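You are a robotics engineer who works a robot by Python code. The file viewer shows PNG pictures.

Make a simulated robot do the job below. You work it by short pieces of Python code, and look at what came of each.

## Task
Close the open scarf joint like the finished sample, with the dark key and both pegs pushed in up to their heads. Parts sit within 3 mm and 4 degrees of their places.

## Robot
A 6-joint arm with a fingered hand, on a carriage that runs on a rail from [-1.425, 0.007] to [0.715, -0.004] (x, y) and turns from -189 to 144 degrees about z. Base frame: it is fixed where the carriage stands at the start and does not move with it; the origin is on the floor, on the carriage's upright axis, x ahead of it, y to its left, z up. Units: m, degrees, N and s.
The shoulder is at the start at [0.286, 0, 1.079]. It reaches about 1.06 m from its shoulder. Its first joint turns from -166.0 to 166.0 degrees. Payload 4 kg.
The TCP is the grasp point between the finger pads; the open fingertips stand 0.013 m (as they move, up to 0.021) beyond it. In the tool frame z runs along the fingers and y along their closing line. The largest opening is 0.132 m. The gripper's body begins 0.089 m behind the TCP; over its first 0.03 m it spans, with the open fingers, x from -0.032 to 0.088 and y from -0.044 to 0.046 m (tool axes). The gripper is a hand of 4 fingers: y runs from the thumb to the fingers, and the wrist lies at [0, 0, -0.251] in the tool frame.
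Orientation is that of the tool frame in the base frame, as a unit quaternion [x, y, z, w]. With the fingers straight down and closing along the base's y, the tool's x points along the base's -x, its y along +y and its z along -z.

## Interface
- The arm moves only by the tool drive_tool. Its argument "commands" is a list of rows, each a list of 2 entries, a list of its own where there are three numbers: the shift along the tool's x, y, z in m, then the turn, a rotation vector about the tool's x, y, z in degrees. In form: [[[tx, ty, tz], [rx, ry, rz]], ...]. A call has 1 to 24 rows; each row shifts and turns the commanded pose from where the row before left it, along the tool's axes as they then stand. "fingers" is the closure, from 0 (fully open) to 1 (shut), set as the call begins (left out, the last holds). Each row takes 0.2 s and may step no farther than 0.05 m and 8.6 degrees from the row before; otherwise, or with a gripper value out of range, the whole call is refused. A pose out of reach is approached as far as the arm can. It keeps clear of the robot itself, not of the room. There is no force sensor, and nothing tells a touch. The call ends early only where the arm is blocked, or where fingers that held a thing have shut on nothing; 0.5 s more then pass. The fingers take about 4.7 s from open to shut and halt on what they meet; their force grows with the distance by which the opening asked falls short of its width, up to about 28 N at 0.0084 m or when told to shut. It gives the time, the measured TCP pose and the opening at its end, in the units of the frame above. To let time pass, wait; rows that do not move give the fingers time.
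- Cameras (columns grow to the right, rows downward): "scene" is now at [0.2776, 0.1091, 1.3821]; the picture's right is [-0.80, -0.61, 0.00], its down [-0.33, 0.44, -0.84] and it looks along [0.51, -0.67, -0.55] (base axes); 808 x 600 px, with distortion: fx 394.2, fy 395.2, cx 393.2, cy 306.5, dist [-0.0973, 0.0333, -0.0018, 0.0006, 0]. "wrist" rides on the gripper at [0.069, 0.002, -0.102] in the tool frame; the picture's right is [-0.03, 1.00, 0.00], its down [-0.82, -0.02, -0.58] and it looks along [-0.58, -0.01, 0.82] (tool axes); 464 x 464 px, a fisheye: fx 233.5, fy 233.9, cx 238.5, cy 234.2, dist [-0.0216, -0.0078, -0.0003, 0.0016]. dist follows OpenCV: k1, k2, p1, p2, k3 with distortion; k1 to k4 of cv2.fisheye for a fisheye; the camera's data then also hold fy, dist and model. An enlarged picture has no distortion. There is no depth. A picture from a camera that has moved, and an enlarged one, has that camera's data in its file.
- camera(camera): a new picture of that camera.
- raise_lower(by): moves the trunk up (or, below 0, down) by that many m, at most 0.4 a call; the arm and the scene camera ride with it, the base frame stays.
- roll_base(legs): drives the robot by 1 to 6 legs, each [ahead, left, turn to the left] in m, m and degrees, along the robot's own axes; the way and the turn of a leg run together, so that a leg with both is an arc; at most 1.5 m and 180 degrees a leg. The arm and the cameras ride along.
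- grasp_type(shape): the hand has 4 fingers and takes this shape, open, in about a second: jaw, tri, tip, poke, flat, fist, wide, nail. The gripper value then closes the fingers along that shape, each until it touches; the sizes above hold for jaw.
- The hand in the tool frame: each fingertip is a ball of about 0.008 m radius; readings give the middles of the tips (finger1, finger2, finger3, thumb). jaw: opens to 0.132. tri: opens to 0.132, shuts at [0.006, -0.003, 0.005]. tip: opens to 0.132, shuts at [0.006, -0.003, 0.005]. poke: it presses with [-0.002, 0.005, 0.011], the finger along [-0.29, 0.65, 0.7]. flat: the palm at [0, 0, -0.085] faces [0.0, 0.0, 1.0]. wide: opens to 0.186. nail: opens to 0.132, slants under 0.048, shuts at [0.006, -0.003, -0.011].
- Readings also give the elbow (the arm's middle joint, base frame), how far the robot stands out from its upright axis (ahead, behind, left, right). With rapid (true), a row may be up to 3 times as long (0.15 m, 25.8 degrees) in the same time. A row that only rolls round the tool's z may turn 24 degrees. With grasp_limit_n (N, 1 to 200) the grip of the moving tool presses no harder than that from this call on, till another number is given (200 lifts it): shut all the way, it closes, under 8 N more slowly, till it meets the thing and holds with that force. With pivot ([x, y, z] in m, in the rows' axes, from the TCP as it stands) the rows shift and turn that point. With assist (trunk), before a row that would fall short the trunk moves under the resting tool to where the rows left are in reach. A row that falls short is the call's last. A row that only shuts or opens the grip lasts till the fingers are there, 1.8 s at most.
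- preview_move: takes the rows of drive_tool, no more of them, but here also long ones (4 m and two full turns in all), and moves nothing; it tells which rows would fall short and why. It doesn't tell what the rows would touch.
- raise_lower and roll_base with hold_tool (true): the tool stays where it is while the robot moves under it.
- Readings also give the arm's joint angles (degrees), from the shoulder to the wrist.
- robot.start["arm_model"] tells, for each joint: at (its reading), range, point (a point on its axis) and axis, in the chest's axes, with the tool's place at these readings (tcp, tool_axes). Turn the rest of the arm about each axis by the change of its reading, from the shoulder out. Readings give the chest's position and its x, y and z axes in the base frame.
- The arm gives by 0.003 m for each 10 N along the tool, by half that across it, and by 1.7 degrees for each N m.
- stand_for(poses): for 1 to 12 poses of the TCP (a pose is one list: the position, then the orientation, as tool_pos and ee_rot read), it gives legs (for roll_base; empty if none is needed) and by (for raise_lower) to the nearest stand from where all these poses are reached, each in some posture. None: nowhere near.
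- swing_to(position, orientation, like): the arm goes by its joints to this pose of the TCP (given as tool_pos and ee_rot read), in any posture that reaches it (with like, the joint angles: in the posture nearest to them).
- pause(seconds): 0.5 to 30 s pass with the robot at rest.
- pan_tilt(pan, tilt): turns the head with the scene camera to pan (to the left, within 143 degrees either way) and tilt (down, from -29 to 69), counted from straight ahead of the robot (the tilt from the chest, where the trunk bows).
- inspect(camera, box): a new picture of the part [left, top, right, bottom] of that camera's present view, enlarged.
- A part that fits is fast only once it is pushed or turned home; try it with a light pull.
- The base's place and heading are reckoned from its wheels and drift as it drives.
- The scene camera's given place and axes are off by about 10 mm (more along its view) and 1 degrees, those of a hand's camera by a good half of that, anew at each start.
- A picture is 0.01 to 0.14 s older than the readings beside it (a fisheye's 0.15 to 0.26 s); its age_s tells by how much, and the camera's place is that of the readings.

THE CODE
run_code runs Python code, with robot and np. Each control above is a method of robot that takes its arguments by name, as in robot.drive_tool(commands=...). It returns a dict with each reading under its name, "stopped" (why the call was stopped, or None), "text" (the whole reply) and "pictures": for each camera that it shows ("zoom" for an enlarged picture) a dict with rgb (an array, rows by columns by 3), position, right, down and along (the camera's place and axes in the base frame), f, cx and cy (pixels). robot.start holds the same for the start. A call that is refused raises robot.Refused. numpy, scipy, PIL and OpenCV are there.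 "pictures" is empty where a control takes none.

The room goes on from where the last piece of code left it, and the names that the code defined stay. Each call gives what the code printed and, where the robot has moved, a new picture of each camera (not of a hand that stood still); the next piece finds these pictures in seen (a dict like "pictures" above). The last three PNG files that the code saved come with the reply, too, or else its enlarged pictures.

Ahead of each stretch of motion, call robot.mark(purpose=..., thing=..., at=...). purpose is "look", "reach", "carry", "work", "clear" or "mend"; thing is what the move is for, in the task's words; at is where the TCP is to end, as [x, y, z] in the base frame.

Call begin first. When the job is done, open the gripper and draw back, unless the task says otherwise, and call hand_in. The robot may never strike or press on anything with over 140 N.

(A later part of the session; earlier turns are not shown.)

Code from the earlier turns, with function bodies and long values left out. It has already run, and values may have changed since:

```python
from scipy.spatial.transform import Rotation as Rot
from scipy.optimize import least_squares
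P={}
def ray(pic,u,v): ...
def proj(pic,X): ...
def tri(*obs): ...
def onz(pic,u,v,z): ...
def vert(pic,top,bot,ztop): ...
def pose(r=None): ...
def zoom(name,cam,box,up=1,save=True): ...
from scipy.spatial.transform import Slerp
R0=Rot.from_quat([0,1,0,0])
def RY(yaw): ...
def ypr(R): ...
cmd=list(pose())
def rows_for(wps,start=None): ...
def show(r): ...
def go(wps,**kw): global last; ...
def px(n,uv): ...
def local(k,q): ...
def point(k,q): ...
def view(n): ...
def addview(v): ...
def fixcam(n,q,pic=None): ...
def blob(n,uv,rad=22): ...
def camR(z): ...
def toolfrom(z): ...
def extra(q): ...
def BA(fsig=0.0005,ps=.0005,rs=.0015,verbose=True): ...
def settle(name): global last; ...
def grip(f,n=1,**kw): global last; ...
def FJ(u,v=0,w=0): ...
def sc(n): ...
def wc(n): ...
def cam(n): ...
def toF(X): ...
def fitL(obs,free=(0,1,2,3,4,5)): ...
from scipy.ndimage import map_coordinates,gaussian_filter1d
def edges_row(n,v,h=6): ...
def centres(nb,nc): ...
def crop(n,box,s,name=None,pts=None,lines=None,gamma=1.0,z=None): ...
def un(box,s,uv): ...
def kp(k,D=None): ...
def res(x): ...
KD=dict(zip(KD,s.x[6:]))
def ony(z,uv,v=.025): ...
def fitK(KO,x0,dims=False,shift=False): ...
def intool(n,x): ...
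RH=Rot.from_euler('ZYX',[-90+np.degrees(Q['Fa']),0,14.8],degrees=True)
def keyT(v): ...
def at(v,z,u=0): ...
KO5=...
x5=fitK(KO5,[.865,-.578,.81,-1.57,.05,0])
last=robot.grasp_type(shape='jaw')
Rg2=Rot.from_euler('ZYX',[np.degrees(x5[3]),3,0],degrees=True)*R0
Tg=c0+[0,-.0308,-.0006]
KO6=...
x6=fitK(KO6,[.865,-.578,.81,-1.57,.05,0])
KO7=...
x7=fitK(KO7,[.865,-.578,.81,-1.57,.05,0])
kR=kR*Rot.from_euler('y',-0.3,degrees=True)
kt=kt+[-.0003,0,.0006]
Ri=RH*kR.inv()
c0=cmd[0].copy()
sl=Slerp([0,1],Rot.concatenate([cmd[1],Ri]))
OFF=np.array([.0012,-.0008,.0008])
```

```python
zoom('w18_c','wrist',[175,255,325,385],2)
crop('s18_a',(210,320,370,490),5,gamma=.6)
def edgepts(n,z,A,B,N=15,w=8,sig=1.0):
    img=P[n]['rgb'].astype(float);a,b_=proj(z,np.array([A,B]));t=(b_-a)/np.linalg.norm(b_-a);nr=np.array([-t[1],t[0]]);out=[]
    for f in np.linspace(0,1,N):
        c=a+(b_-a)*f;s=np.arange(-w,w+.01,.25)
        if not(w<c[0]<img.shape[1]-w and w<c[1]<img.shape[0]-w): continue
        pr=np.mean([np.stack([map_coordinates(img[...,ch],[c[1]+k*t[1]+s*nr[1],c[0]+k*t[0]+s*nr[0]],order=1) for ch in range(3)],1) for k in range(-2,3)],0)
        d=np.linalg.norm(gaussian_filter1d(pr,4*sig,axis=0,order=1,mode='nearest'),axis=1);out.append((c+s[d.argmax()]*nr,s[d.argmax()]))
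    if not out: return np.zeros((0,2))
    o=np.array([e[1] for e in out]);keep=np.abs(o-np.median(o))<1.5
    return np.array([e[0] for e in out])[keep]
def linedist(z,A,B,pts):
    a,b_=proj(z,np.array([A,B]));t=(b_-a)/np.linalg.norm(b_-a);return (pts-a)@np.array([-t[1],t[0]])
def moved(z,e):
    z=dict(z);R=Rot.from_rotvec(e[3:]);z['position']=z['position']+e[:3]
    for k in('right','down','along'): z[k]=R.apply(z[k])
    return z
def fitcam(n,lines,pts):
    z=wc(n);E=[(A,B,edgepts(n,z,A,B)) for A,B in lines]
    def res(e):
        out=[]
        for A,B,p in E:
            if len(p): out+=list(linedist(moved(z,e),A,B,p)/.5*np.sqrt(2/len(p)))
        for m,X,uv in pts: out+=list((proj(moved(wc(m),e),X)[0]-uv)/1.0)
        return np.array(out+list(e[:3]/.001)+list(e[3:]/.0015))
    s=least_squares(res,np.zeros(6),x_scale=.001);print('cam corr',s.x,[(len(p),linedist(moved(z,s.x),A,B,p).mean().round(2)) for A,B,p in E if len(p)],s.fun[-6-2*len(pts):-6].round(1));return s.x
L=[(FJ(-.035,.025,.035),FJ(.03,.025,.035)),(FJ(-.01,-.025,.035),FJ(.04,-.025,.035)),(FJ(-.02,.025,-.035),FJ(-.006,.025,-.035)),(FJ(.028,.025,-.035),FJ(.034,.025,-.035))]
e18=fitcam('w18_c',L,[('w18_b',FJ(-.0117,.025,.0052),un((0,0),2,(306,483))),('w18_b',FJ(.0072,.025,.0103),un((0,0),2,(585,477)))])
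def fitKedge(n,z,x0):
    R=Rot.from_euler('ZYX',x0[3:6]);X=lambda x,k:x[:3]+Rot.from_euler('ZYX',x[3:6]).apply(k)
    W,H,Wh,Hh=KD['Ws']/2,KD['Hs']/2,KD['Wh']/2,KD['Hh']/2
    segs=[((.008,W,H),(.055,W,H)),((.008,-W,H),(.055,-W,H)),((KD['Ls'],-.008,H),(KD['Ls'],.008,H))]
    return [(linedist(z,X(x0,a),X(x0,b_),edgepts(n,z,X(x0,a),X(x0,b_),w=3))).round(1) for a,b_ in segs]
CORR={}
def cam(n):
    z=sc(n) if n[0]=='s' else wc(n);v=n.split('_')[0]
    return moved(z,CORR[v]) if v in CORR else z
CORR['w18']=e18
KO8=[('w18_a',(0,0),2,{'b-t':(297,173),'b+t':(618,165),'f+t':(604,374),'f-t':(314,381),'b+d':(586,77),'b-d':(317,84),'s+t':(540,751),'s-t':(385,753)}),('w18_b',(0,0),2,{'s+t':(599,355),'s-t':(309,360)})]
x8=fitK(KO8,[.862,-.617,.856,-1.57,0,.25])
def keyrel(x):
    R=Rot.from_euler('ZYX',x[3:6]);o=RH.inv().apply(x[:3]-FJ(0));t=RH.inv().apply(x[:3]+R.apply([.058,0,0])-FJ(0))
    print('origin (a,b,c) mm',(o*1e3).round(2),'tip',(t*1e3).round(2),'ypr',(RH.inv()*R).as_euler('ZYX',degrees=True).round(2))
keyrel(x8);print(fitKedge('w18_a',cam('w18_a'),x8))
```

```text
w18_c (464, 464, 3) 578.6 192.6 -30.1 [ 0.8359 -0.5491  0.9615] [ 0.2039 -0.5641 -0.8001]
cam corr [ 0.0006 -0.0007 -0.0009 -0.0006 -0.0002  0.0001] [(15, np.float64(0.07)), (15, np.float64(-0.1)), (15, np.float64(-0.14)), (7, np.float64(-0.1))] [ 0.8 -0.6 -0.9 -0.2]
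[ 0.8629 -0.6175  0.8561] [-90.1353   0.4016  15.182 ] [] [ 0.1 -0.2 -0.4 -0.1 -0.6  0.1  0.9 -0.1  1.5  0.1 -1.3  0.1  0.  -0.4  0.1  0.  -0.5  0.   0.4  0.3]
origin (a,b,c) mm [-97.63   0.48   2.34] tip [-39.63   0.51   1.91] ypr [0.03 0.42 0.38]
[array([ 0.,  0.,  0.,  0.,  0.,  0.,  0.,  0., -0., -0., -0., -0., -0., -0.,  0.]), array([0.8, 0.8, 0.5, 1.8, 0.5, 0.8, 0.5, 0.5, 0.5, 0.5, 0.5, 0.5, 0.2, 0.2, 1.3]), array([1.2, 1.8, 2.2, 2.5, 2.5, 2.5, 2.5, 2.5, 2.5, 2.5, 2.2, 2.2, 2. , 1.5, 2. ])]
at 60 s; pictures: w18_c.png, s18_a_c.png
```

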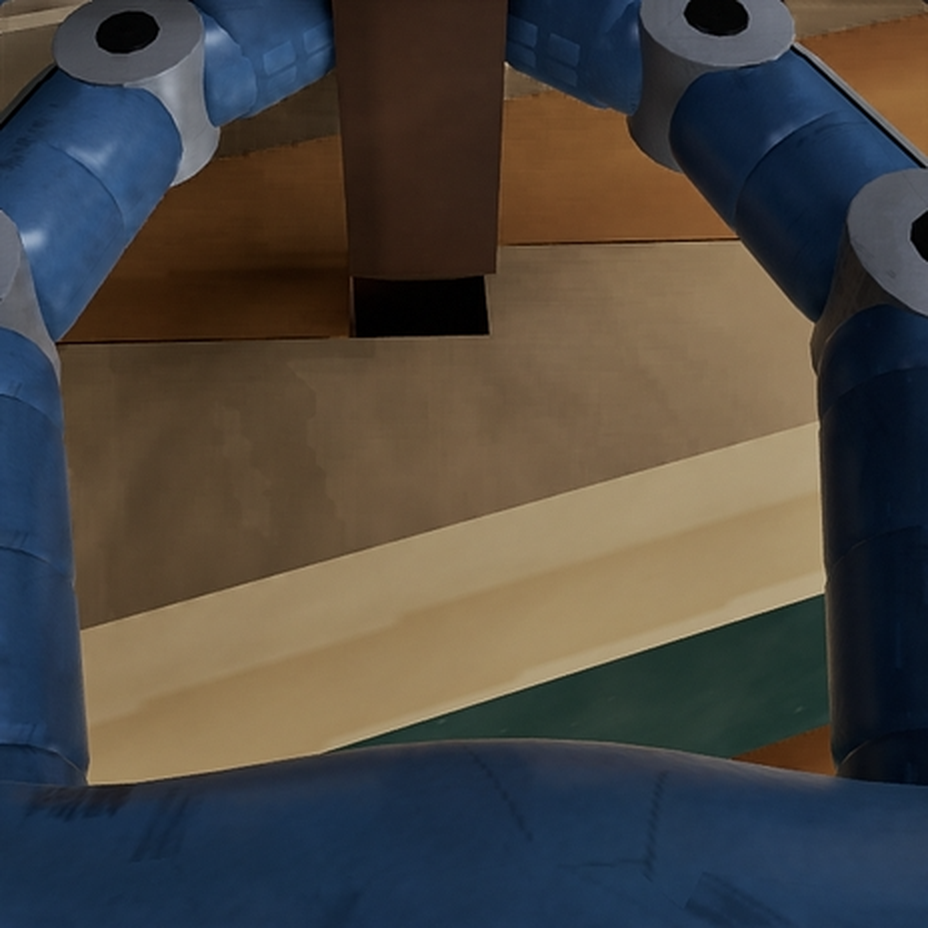

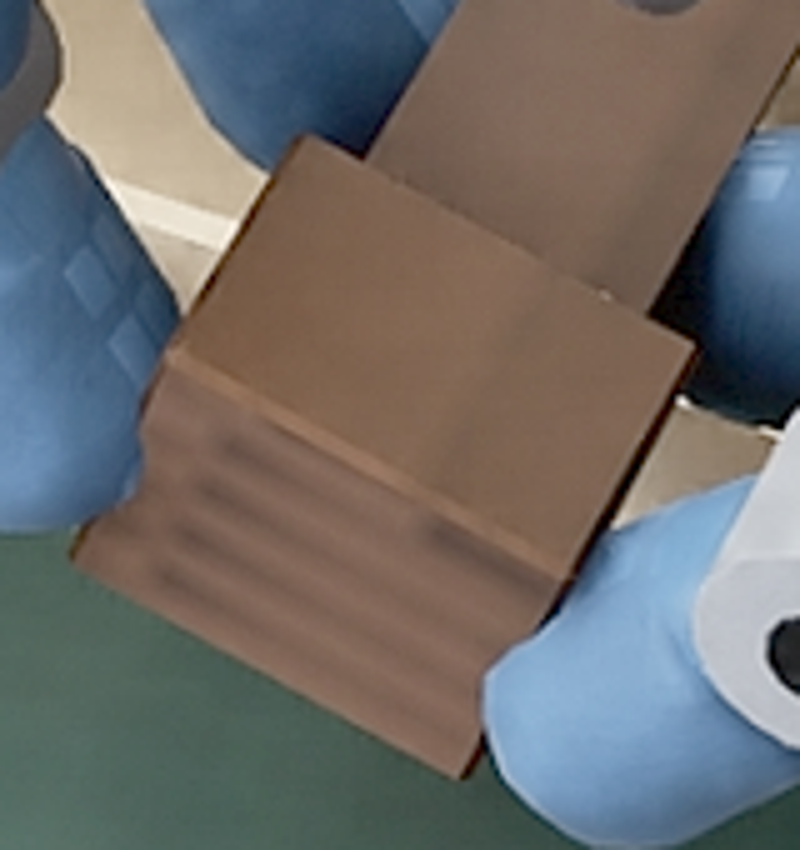

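```python
Ri=RH*Rot.from_euler('ZYX',[0,-.25,-.35],degrees=True)*RH.inv()*Ri
c0=cmd[0].copy()
r=go([(c0+RH.apply([.004,-.0005,-.0017]),Ri,.003),(c0+RH.apply([.011,-.0005,-.0017]),Ri,.003)])
def keycheck(v,pts=None):
    settle(v)
    zoom(v+'_b','wrist',[205,255,287,337],2);zoom(v+'_c','wrist',[175,245,325,385],2)
    return
keycheck('w19')
```

```text
t 61.5 pos [ 0.8623 -0.6273  0.8586] ypr [-89.69   0.53  14.54] cmd [ 0.861  -0.6279  0.8567] [-89.75   0.4   14.54] w 0.0224 stop None
  q [9.9, 32.6, 0.0, 119.3, 32.4, 24.7, -89.2] tips [[0.0183, 0.0186, 0.0043], [-0.0181, 0.0145, 0.0047], [-0.0184, -0.0149, 0.0035], [0.0185, -0.0193, 0.0037]]
settled [ 0.8606 -0.6273  0.8574] [-89.68   0.56  14.59] | read [0.8623, -0.6274, 0.8585] [-89.69   0.53  14.54] w 0.0224 [[0.0183, 0.0186, 0.0043], [-0.0181, 0.0145, 0.0047], [-0.0184, -0.0149, 0.0035], [0.0185, -0.0193, 0.0037]]
w19_b (464, 464, 3) 1185.4 189.5 -106.1 [ 0.8359 -0.5594  0.9568] [ 0.1958 -0.5677 -0.7997]
w19_c (464, 464, 3) 578.6 192.6 -17.5 [ 0.8359 -0.5594  0.9568] [ 0.1958 -0.5677 -0.7997]
at 62 s; pictures: scene, wrist, w19_b.png, w19_c.png
```

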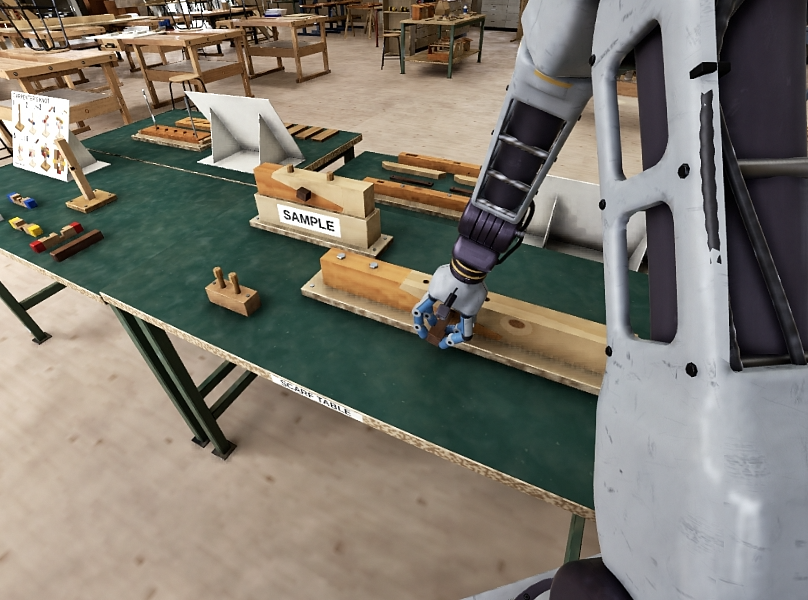

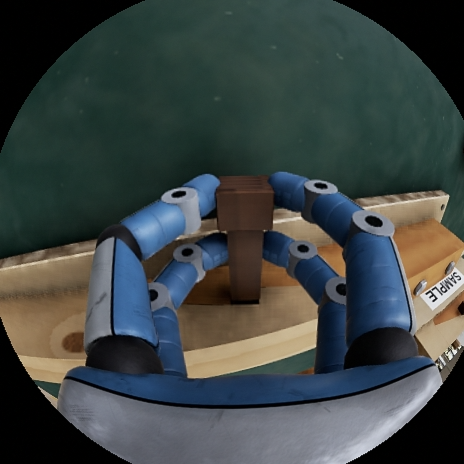

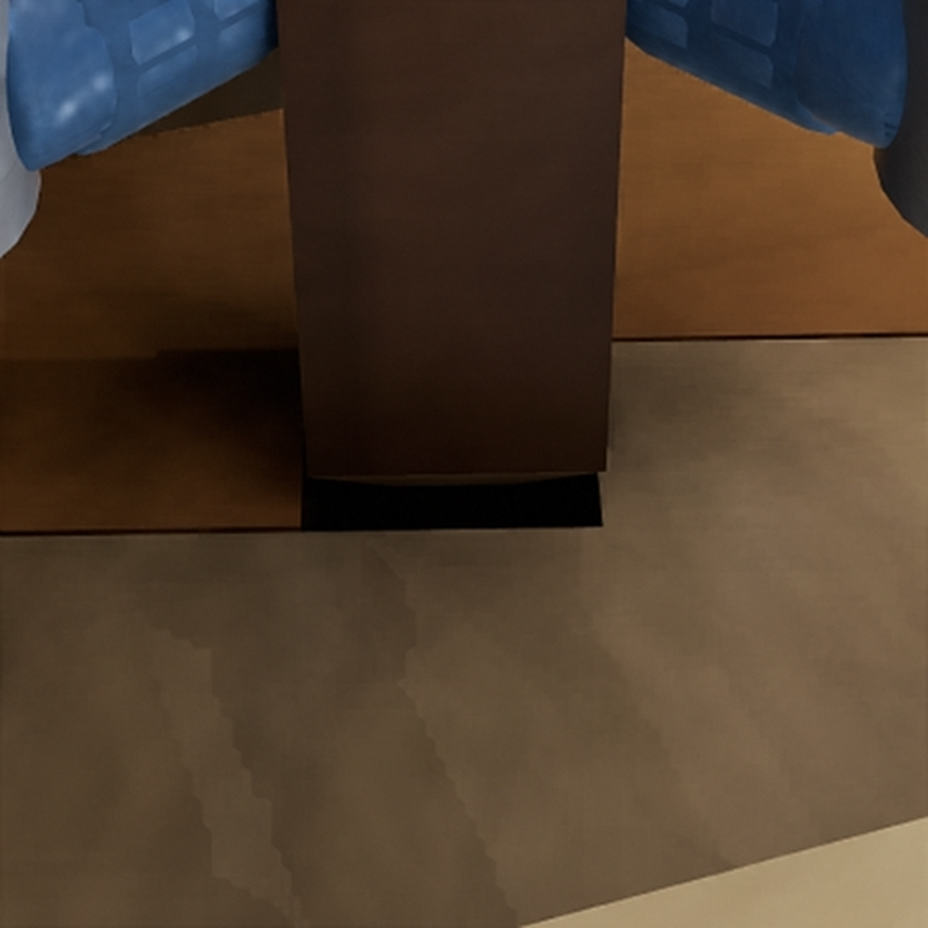

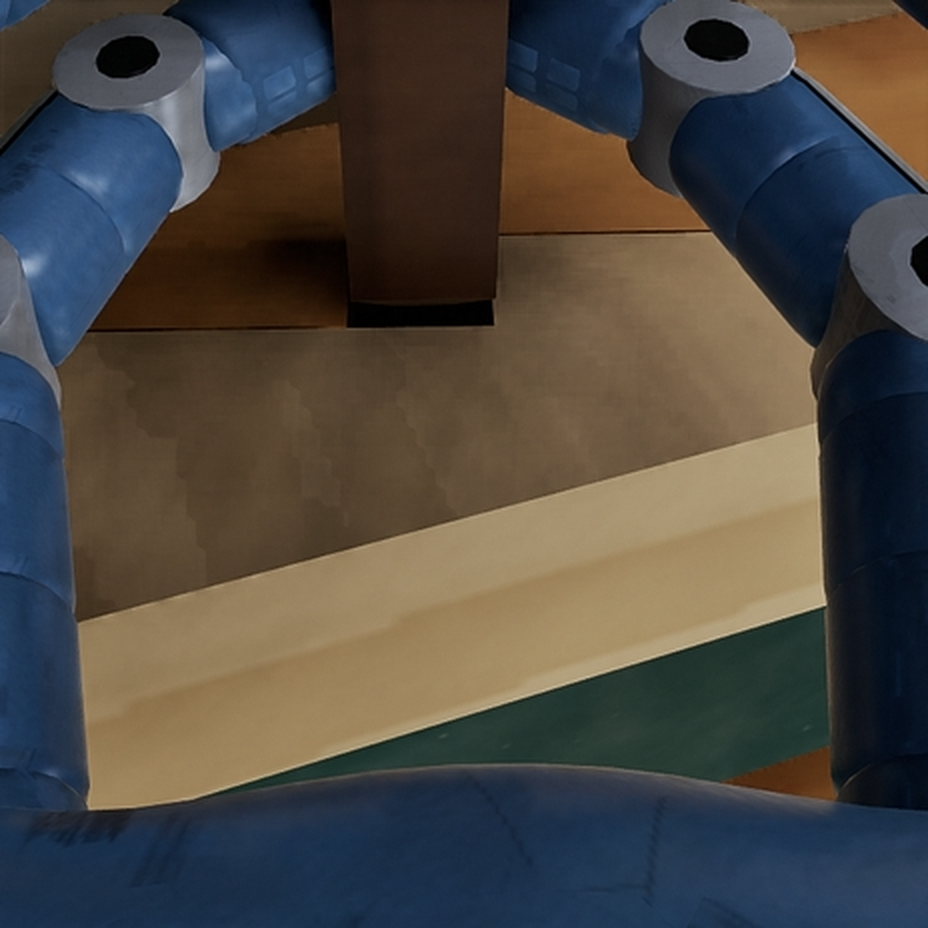

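```python
z8=cam('w18_a');KC=(camR(z8).inv().apply(x8[:3]-z8['position']),camR(z8).inv()*Rot.from_euler('ZYX',x8[3:6]))
def keynow(n):
    z=cam(n);x=np.r_[z['position']+camR(z).apply(KC[0]),(camR(z)*KC[1]).as_euler('ZYX')];keyrel(x);return x
def fitcam(n,lines,pts):
    z=wc(n);e=np.zeros(6)
    for it,w in enumerate((10,4)):
        E=[(A,B,edgepts(n,moved(z,e),A,B,w=w)) for A,B in (lines[:2] if it==0 else lines)]
        def res(e):
            out=[]
            for A,B,p in E:
                if len(p): out+=list(linedist(moved(z,e),A,B,p)/.3*np.sqrt(2/len(p)))
            for m,X,uv in pts: out+=list((proj(moved(wc(m),e),X)[0]-uv)/1.0)
            return np.array(out+list(e[:3]/.0012)+list(e[3:]/.0015))
        s=least_squares(res,e,x_scale=.001);e=s.x
    print('cam corr',e,[(len(p),float(linedist(moved(z,e),A,B,p).mean().round(2))) for A,B,p in E if len(p)],s.fun[-6-2*len(pts):-6].round(1));return e
L2=L[:2]+[(FJ(-.017,.025,-.035),FJ(-.008,.025,-.035))]
CORR['w19']=fitcam('w19_c',L2,[('w19_b',FJ(-.0117,.025,.0052),un((0,0),2,(302,528))),('w19_b',FJ(.0072,.025,.0103),un((0,0),2,(603,526)))])
x9=keynow('w19_b');print(proj(cam('w19_b'),x9[:3]+Rot.from_euler('ZYX',x9[3:]).apply([kp('s+t'),kp('s-t')]))*2+.5)
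```

```text
cam corr [ 0.0018 -0.0003  0.001  -0.0016 -0.0004  0.0005] [(15, -0.01), (15, -0.09), (12, -0.14)] [ 0.4 -0.8 -0.7 -1.4]
origin (a,b,c) mm [-87.18  -0.02  -0.26] tip [-29.18   0.07  -0.38] ypr [ 0.09  0.12 -0.16]
[[604.4591 469.0248]
 [306.928  474.6597]]
at 62 s; pictures: none, as the robot has not moved
```

```python
robot.mark(purpose='work',thing='dark key',at=keyT(.06).tolist())
c0=cmd[0].copy()
r=go([(c0+RH.apply([.002,-.0002,.0004]),Ri,.003),(c0+RH.apply([.010,-.0002,.0004]),Ri,.002)])
settle('w20');zoom('w20_c','wrist',[175,245,325,385],2)
zoom('s20_a','scene',[385,270,520,370])
print(blob('s18_a',(242,73),26),blob('s20_a',(242,73),26))
```

```text
t 63.5 pos [ 0.8626 -0.6377  0.8594] ypr [-89.66   0.77  14.62] cmd [ 0.8607 -0.6379  0.857 ] [-89.75   0.4   14.54] w 0.0224 stop None
  q [10.5, 33.2, 0.0, 117.7, 31.3, 25.7, -88.6] tips [[0.0183, 0.0186, 0.0043], [-0.0181, 0.0145, 0.0047], [-0.0184, -0.0149, 0.0035], [0.0185, -0.0193, 0.0037]]
settled [ 0.8619 -0.6387  0.8587] [-89.76   0.55  14.61] | read [0.8626, -0.6377, 0.8594] [-89.66   0.77  14.62] w 0.0224 [[0.0183, 0.0186, 0.0043], [-0.0181, 0.0145, 0.0047], [-0.0184, -0.0149, 0.0035], [0.0185, -0.0193, 0.0037]]
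w20_c (464, 464, 3) 578.6 192.6 -17.5 [ 0.8373 -0.5708  0.9581] [ 0.1953 -0.5681 -0.7995]
s20_a (603, 808, 3) 2330.9 48.6 220.0 [ 0.6992 -0.1307  1.3669] [ 0.3152 -0.6726 -0.6695]
(array([242.5123,  73.5659]), array([23.7148, 38.5156])) (array([242.3861,  73.5717]), array([23.7469, 38.4148]))
at 64 s; pictures: scene, wrist, w20_c.png, s20_a.png
```

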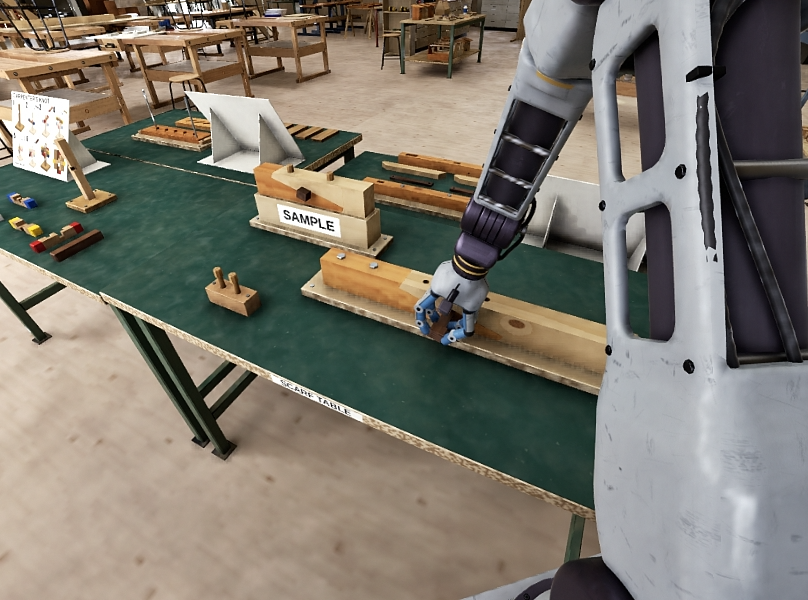

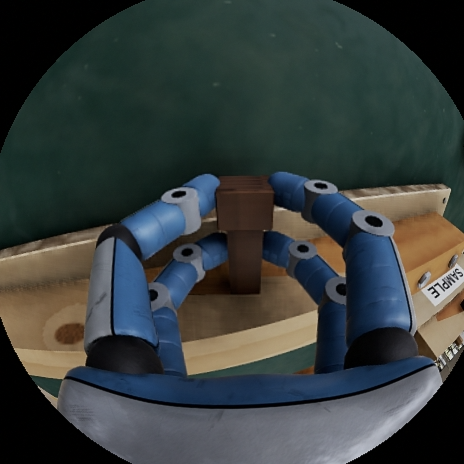

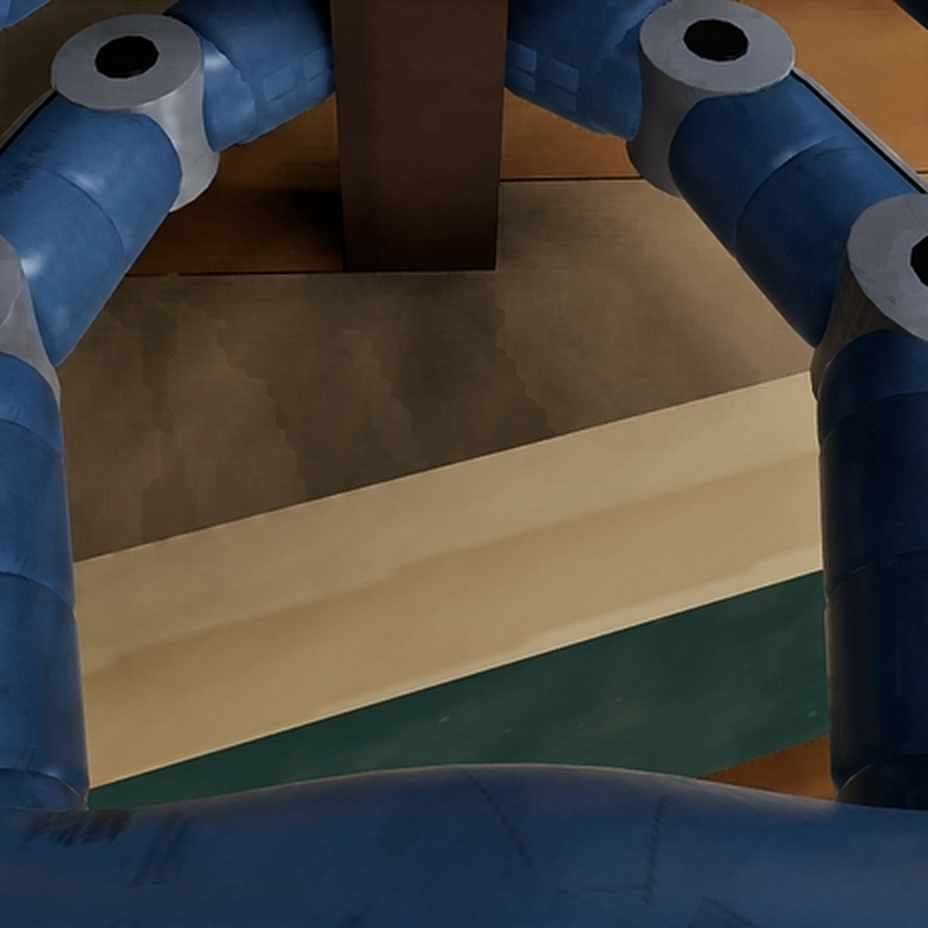

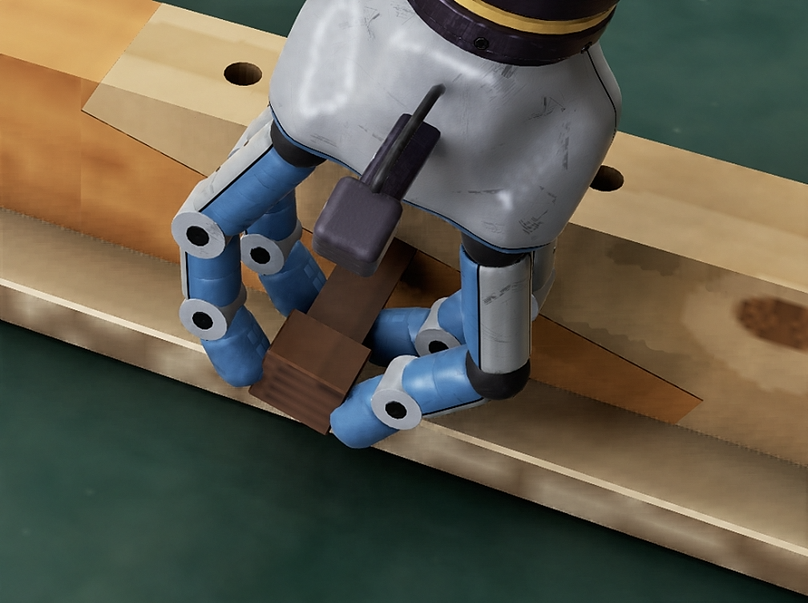

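```python
c0=cmd[0].copy()
r=go([(c0+RH.apply([.017,0,-.0002]),Ri,.003)])
zoom('s21_a','scene',[385,270,520,370]);bb=blob('s21_a',(242,73),26);print(bb)
```

```text
t 65.4 pos [ 0.8606 -0.6545  0.8582] ypr [-89.67   0.69  14.7 ] cmd [ 0.8606 -0.6549  0.8568] [-89.75   0.4   14.54] w 0.0226 stop None
  q [11.5, 34.4, 0.0, 115.2, 30.0, 27.0, -88.0] tips [[0.0183, 0.0186, 0.0043], [-0.0181, 0.0145, 0.0047], [-0.0184, -0.0149, 0.0035], [0.0185, -0.0193, 0.0037]]
s21_a (603, 808, 3) 2330.9 48.6 220.0 [ 0.6992 -0.1307  1.3669] [ 0.3152 -0.6725 -0.6696]
(array([242.4569,  73.5267]), array([23.7008, 38.4791]))
at 65 s; pictures: scene, wrist, s21_a.png
```

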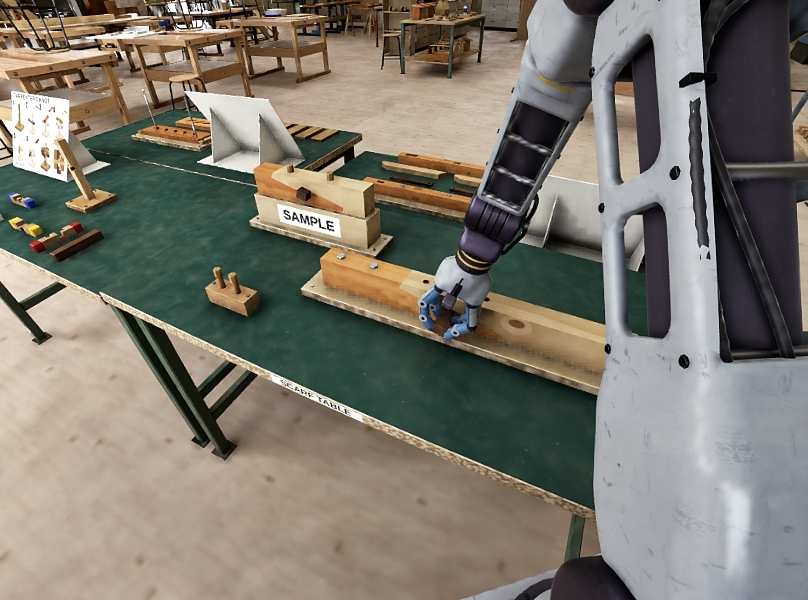

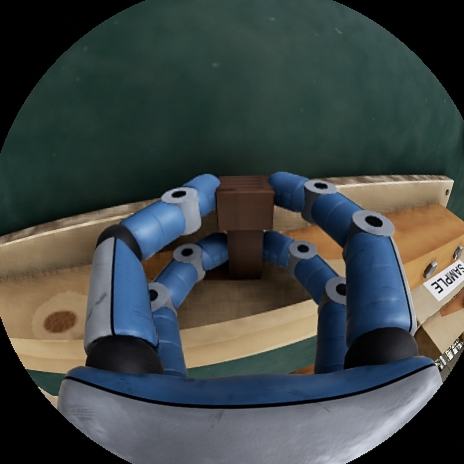

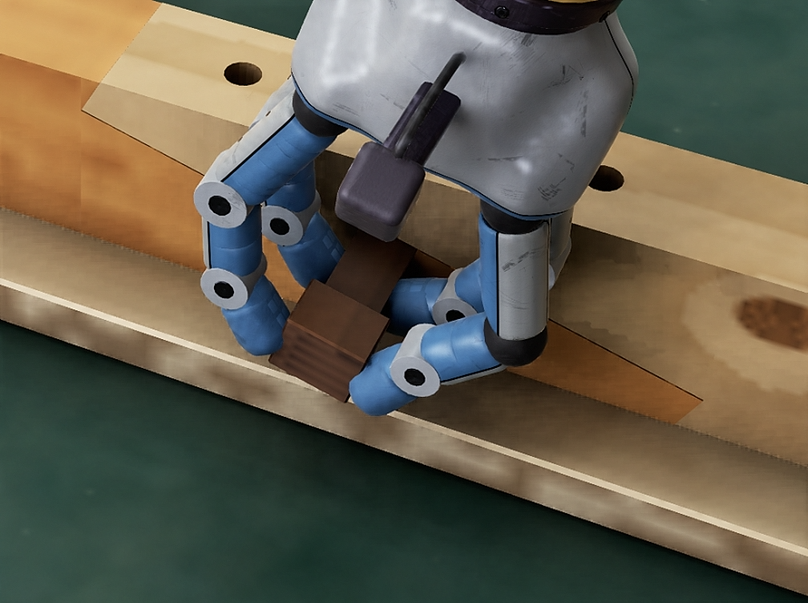

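```python
c0=cmd[0].copy();Tb=c0+RH.apply([-.054,0,-.001])
robot.mark(purpose='reach',thing='head of the dark key',at=Tb.tolist())
grip(0.66)
assert last['gripper_width']>0.038 and min(abs(t[1]) for t in last['fingertips'])>0.026
r=go([(Tb,Ri,.014)])
grip(1.0)
settle('w22');zoom('w22_c','wrist',[175,215,325,365],2)
zoom('s22_a','scene',[385,270,520,370]);print(blob('s22_a',(242,73),26),blob('s22_a',(603,178),26))
```

```text
t 66.9 pos [ 0.8606 -0.6543  0.8582] ypr [-89.52   0.59  14.62] cmd [ 0.8606 -0.6549  0.8568] [-89.75   0.4   14.54] w 0.0464 stop None
  q [11.5, 34.4, 0.0, 115.2, 30.0, 27.0, -88.0] tips [[0.0179, 0.0298, 0.0052], [-0.0182, 0.031, 0.0047], [-0.0182, -0.0309, 0.0053], [0.0183, -0.0303, 0.0051]]
t 68.1 pos [ 0.8617 -0.5998  0.8571] ypr [-89.52   0.59  14.62] cmd [ 0.8612 -0.6009  0.8558] [-89.75   0.4   14.54] w 0.0461 stop None
  q [8.1, 30.9, 0.0, 123.6, 35.8, 22.0, -91.1] tips [[0.0179, 0.0298, 0.0052], [-0.0182, 0.031, 0.0047], [-0.0182, -0.0309, 0.0053], [0.0185, -0.0298, 0.0062]]
t 70.6 pos [ 0.8603 -0.6004  0.8569] ypr [-89.52   0.59  14.62] cmd [ 0.8612 -0.6009  0.8558] [-89.75   0.4   14.54] w 0.0 stop None
  q [8.1, 30.9, 0.0, 123.5, 35.7, 22.2, -91.0] tips [[0.0181, 0.0065, 0.0055], [-0.0173, 0.0058, 0.0045], [-0.0187, -0.0068, 0.0054], [0.0179, -0.0044, 0.0043]]
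settled [ 0.8623 -0.5993  0.8575] [-89.74   0.54  14.58] | read [0.8603, -0.6004, 0.8569] [-89.52   0.59  14.62] w 0.0 [[0.0181, 0.0065, 0.0055], [-0.0174, 0.0058, 0.0043], [-0.0187, -0.0068, 0.0054], [0.0179, -0.0044, 0.0043]]
w22_c (464, 464, 3) 607.9 192.9 53.8 [ 0.8377 -0.5313  0.9569] [ 0.1952 -0.5681 -0.7995]
s22_a (603, 808, 3) 2330.9 48.6 220.0 [ 0.6992 -0.1306  1.3669] [ 0.3152 -0.6726 -0.6696]
(array([242.1104,  73.3463]), array([23.6651, 37.5224])) (array([602.9662, 177.8989]), array([25.9861, 41.7651]))
at 71 s; pictures: scene, wrist, w22_c.png, s22_a.png
```

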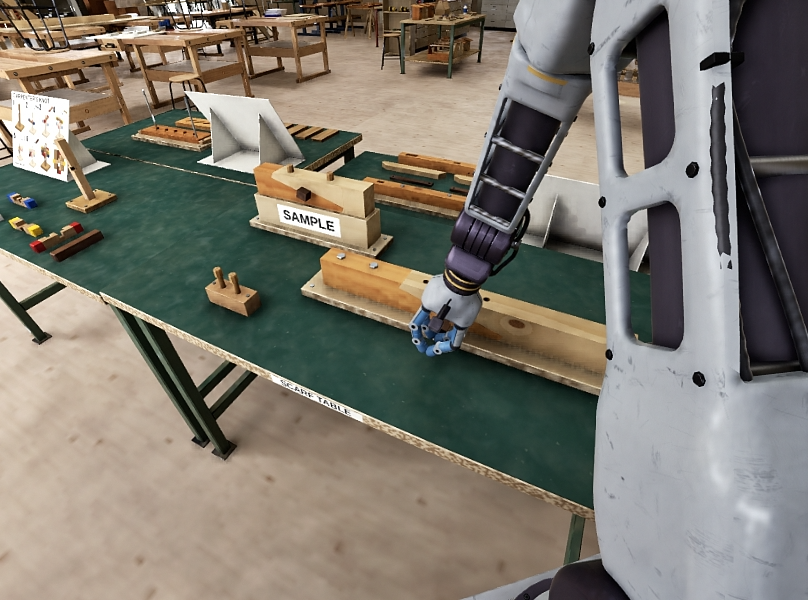

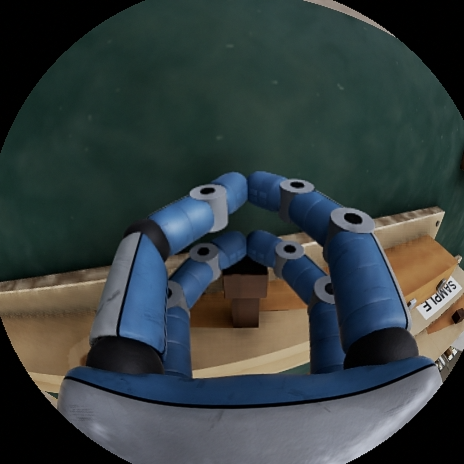

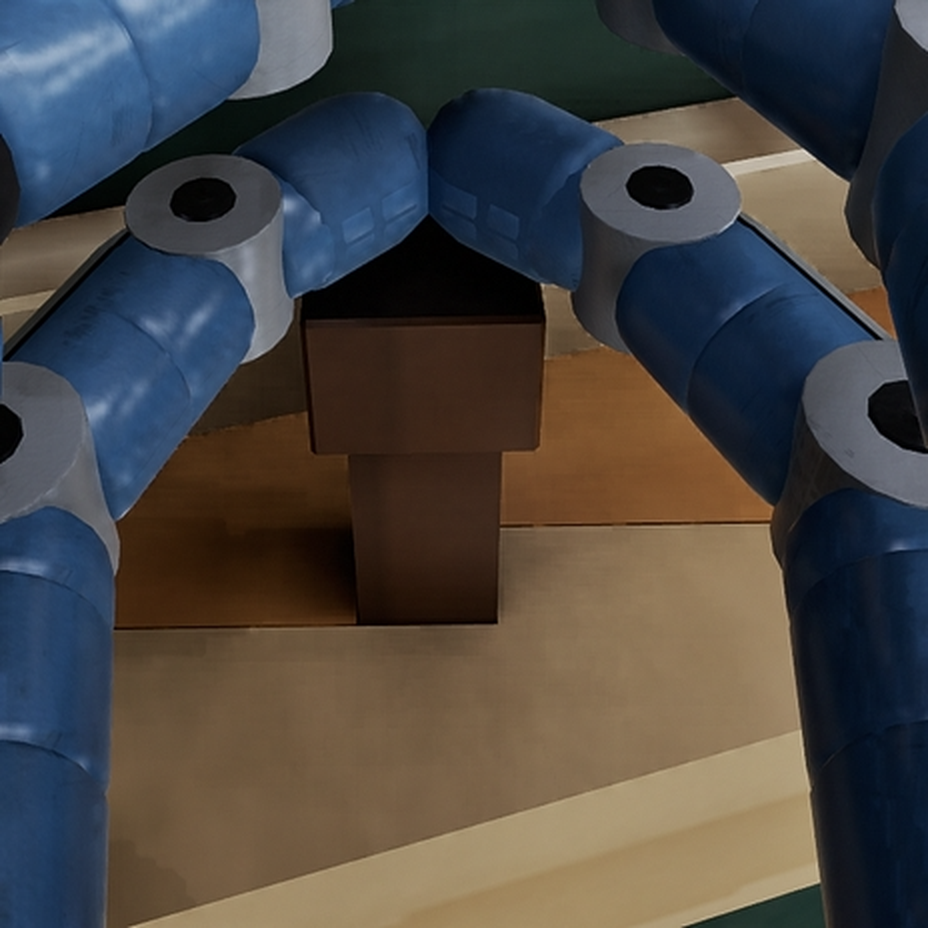

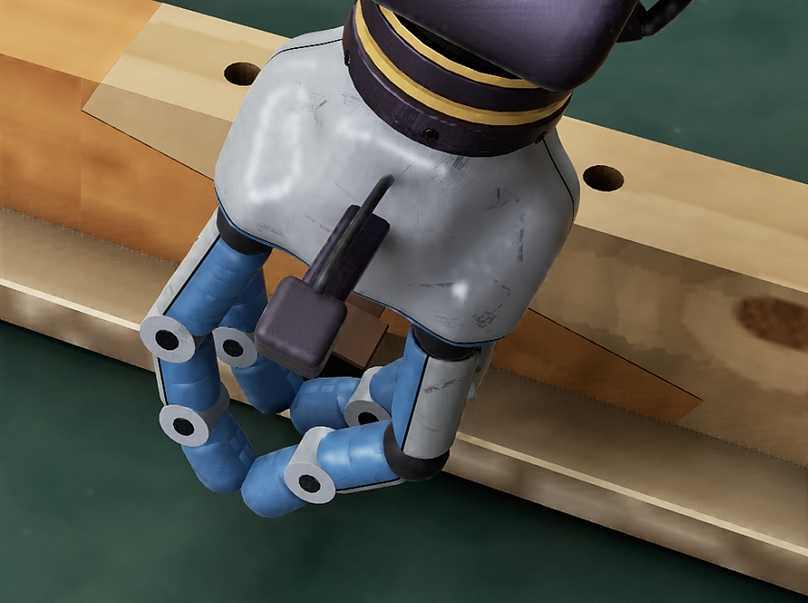

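```python
c0=cmd[0].copy()
robot.mark(purpose='work',thing='dark key',at=(c0+RH.apply([.040,0,.001])).tolist())
r=go([(c0+RH.apply([.033,0,.001]),Ri,.003)])
settle('w23');zoom('w23_c','wrist',[175,215,325,365],2)
zoom('s23_a','scene',[385,270,520,370]);print(blob('s23_a',(242,73),26))
```

```text
t 74.0 pos [ 0.8623 -0.6326  0.8589] ypr [-89.52   0.59  14.62] cmd [ 0.8607 -0.6339  0.8568] [-89.75   0.4   14.54] w 0.0 stop None
  q [10.2, 33.0, 0.0, 118.4, 31.9, 25.2, -88.9] tips [[0.0181, 0.0065, 0.0055], [-0.0174, 0.0058, 0.0043], [-0.0178, -0.0073, 0.0046], [0.0185, -0.0064, 0.004]]
settled [ 0.8628 -0.6325  0.8574] [-89.69   0.61  14.52] | read [0.8623, -0.6327, 0.8589] [-89.52   0.59  14.62] w 0.0 [[0.0181, 0.0065, 0.0055], [-0.0174, 0.0058, 0.0043], [-0.0178, -0.0073, 0.0046], [0.0185, -0.0064, 0.004]]
w23_c (464, 464, 3) 607.9 192.9 53.8 [ 0.8382 -0.5647  0.9569] [ 0.1948 -0.567  -0.8004]
s23_a (603, 808, 3) 2330.9 48.6 220.0 [ 0.6992 -0.1306  1.3669] [ 0.3152 -0.6726 -0.6695]
(array([242.544 ,  73.5462]), array([23.7336, 38.4452]))
at 75 s; pictures: scene, wrist, w23_c.png, s23_a.png
```

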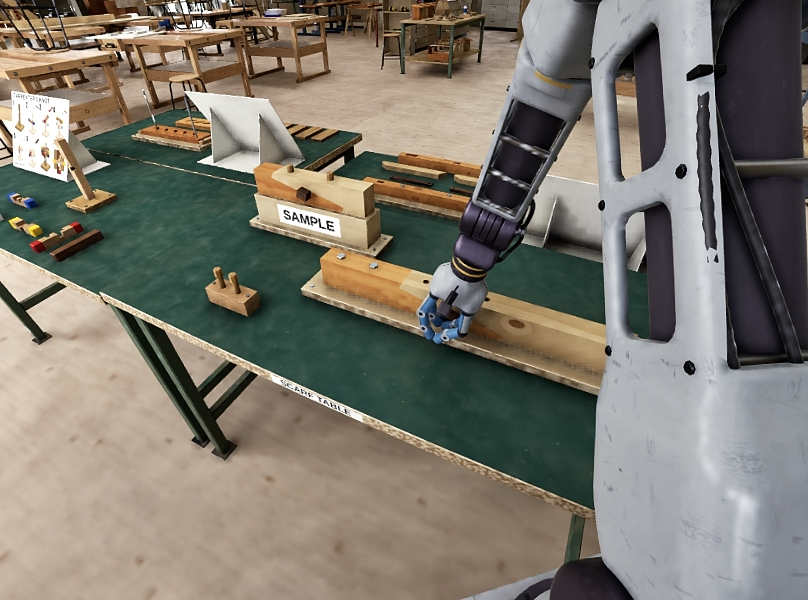

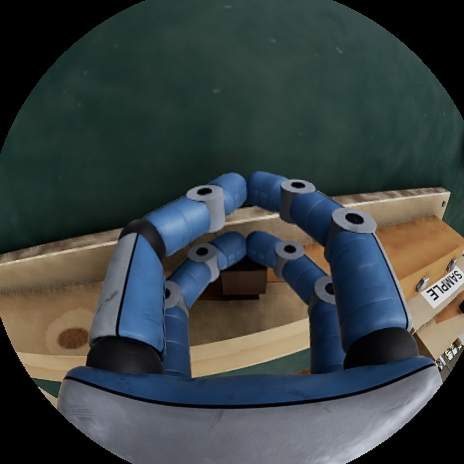

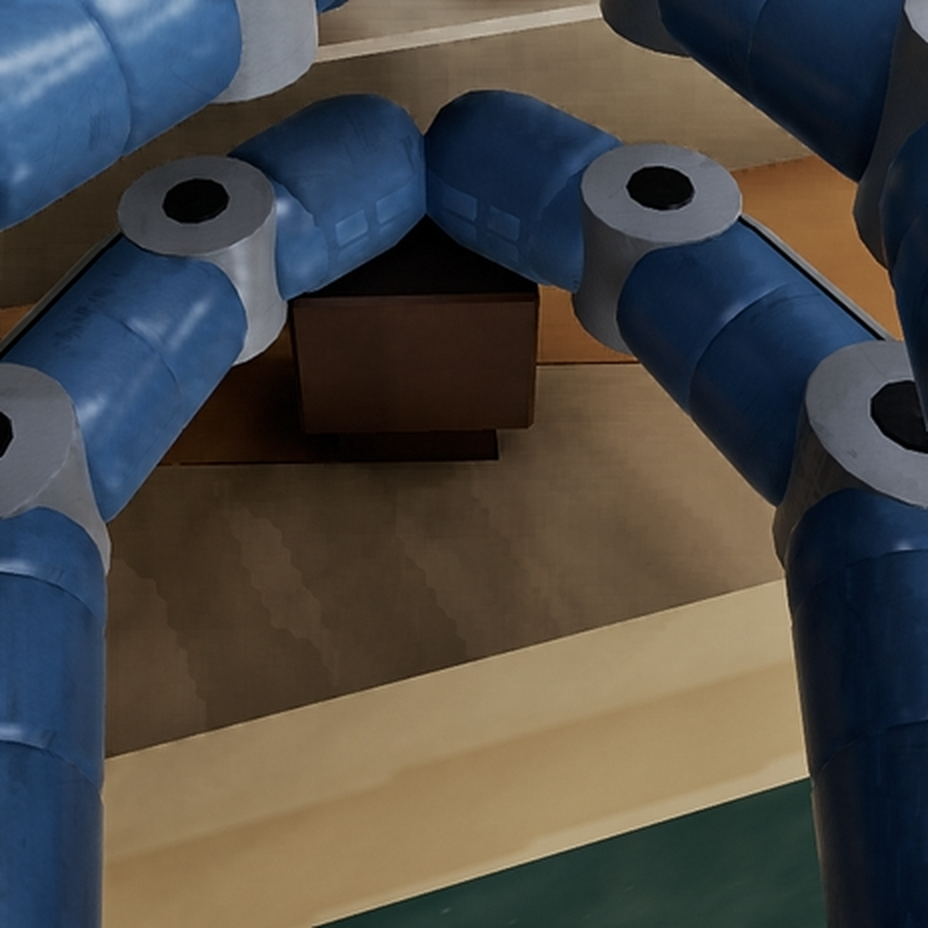

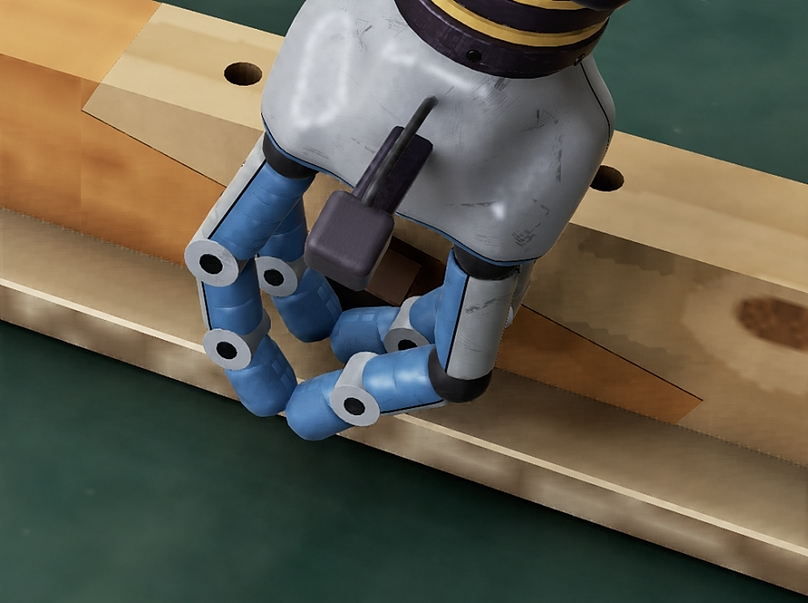

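```python
c0=cmd[0].copy()
r=go([(c0+RH.apply([.011,0,0]),Ri,.0016)])
settle('w24');zoom('w24_c','wrist',[175,215,325,365],2)
zoom('s24_a','scene',[385,270,520,370]);print(blob('s24_a',(242,73),26))
```

```text
t 76.1 pos [ 0.8613 -0.6424  0.8579] ypr [-89.5    0.75  14.63] cmd [ 0.8607 -0.6449  0.8568] [-89.75   0.4   14.54] w 0.0 stop None
  q [10.8, 33.7, 0.0, 116.9, 30.9, 26.1, -88.4] tips [[0.0181, 0.0065, 0.0055], [-0.018, 0.0068, 0.0054], [-0.0178, -0.0064, 0.0045], [0.0183, -0.0062, 0.0045]]
settled [ 0.8631 -0.6431  0.8583] [-89.68   0.7   14.6 ] | read [0.8615, -0.6424, 0.8582] [-89.5    0.75  14.63] w 0.0 [[0.0181, 0.0065, 0.0055], [-0.018, 0.0068, 0.0054], [-0.0178, -0.0064, 0.0045], [0.0183, -0.0062, 0.0045]]
w24_c (464, 464, 3) 607.9 192.9 53.8 [ 0.8384 -0.5755  0.9579] [ 0.196  -0.5656 -0.801 ]
s24_a (603, 808, 3) 2330.9 48.6 220.0 [ 0.6992 -0.1304  1.3669] [ 0.3152 -0.6727 -0.6694]
(array([242.6871,  73.5702]), array([23.6492, 38.4108]))
at 77 s; pictures: scene, wrist, w24_c.png, s24_a.png
```

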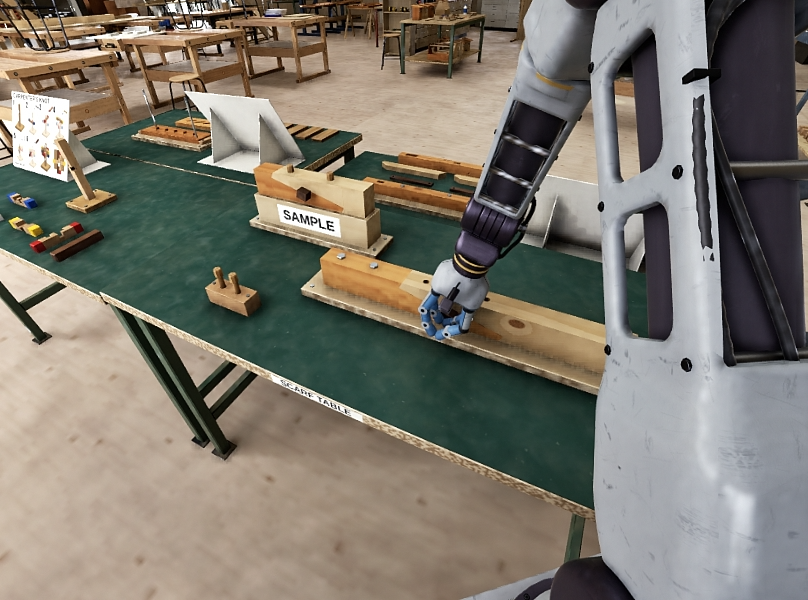

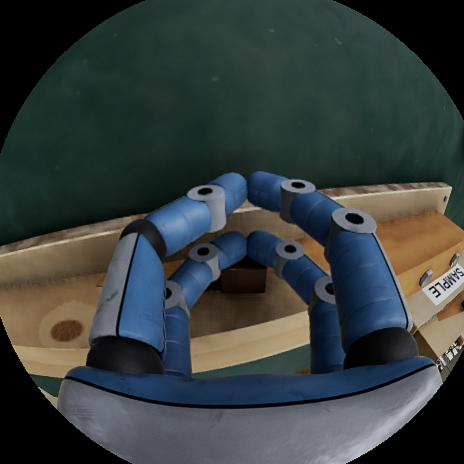

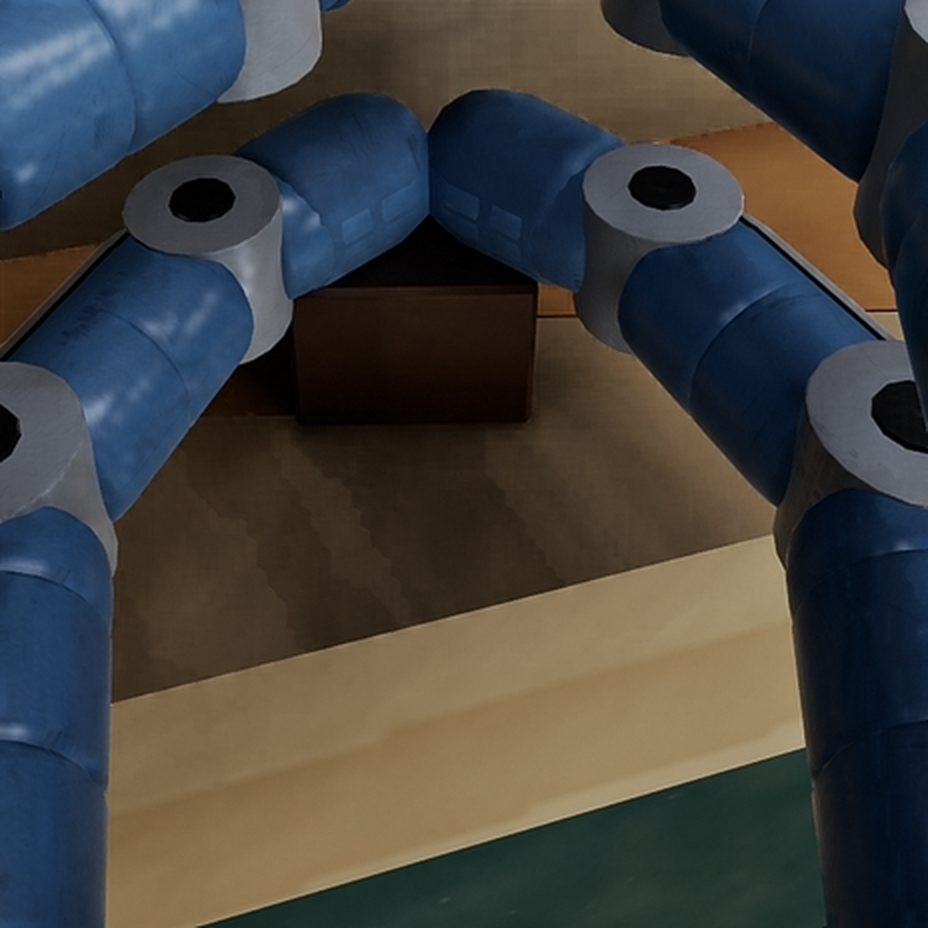

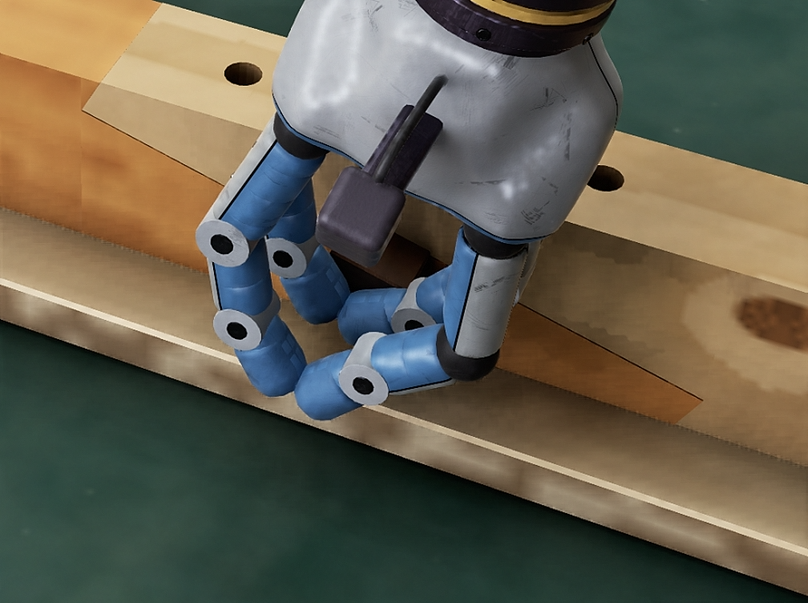

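```python
c0=cmd[0].copy()
r=go([(c0+RH.apply([.0045,0,0]),Ri,.0015)])
settle('w25');zoom('w25_c','wrist',[175,215,325,365],2)
zoom('w25_d','wrist',[205,245,285,325],save=False);crop('w25_d',(0,0,464,464),2,gamma=.6)
zoom('s25_a','scene',[385,270,520,370]);print(blob('s25_a',(242,73),26))
```

```text
t 77.4 pos [ 0.8627 -0.6422  0.8568] ypr [-89.63   1.01  14.38] cmd [ 0.8607 -0.6494  0.8568] [-89.75   0.4   14.54] w 0.0001 stop None
  q [10.9, 34.0, 0.0, 116.5, 30.5, 26.6, -88.0] tips [[0.0181, 0.0065, 0.0055], [-0.0181, 0.0069, 0.0039], [-0.0179, -0.0061, 0.0037], [0.0183, -0.0062, 0.0045]]
settled [ 0.8626 -0.6429  0.8577] [-89.53   0.89  14.46] | read [0.8626, -0.6422, 0.8568] [-89.63   1.01  14.38] w 0.0001 [[0.0181, 0.0065, 0.0055], [-0.0181, 0.0069, 0.0039], [-0.0179, -0.0061, 0.0037], [0.0183, -0.0062, 0.0045]]
w25_c (464, 464, 3) 607.9 192.9 53.8 [ 0.8379 -0.5757  0.9575] [ 0.1955 -0.5625 -0.8034]
w25_d (464, 464, 3) 1251.7 193.6 -57.9 [ 0.8379 -0.5757  0.9575] [ 0.1955 -0.5625 -0.8034]
s25_a (603, 808, 3) 2330.9 48.6 220.0 [ 0.6992 -0.13    1.3669] [ 0.3153 -0.6728 -0.6692]
(array([243.3695,  73.6759]), array([23.7447, 38.5477]))
at 78 s; pictures: scene, wrist, w25_c.png, w25_d_c.png, s25_a.png
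```

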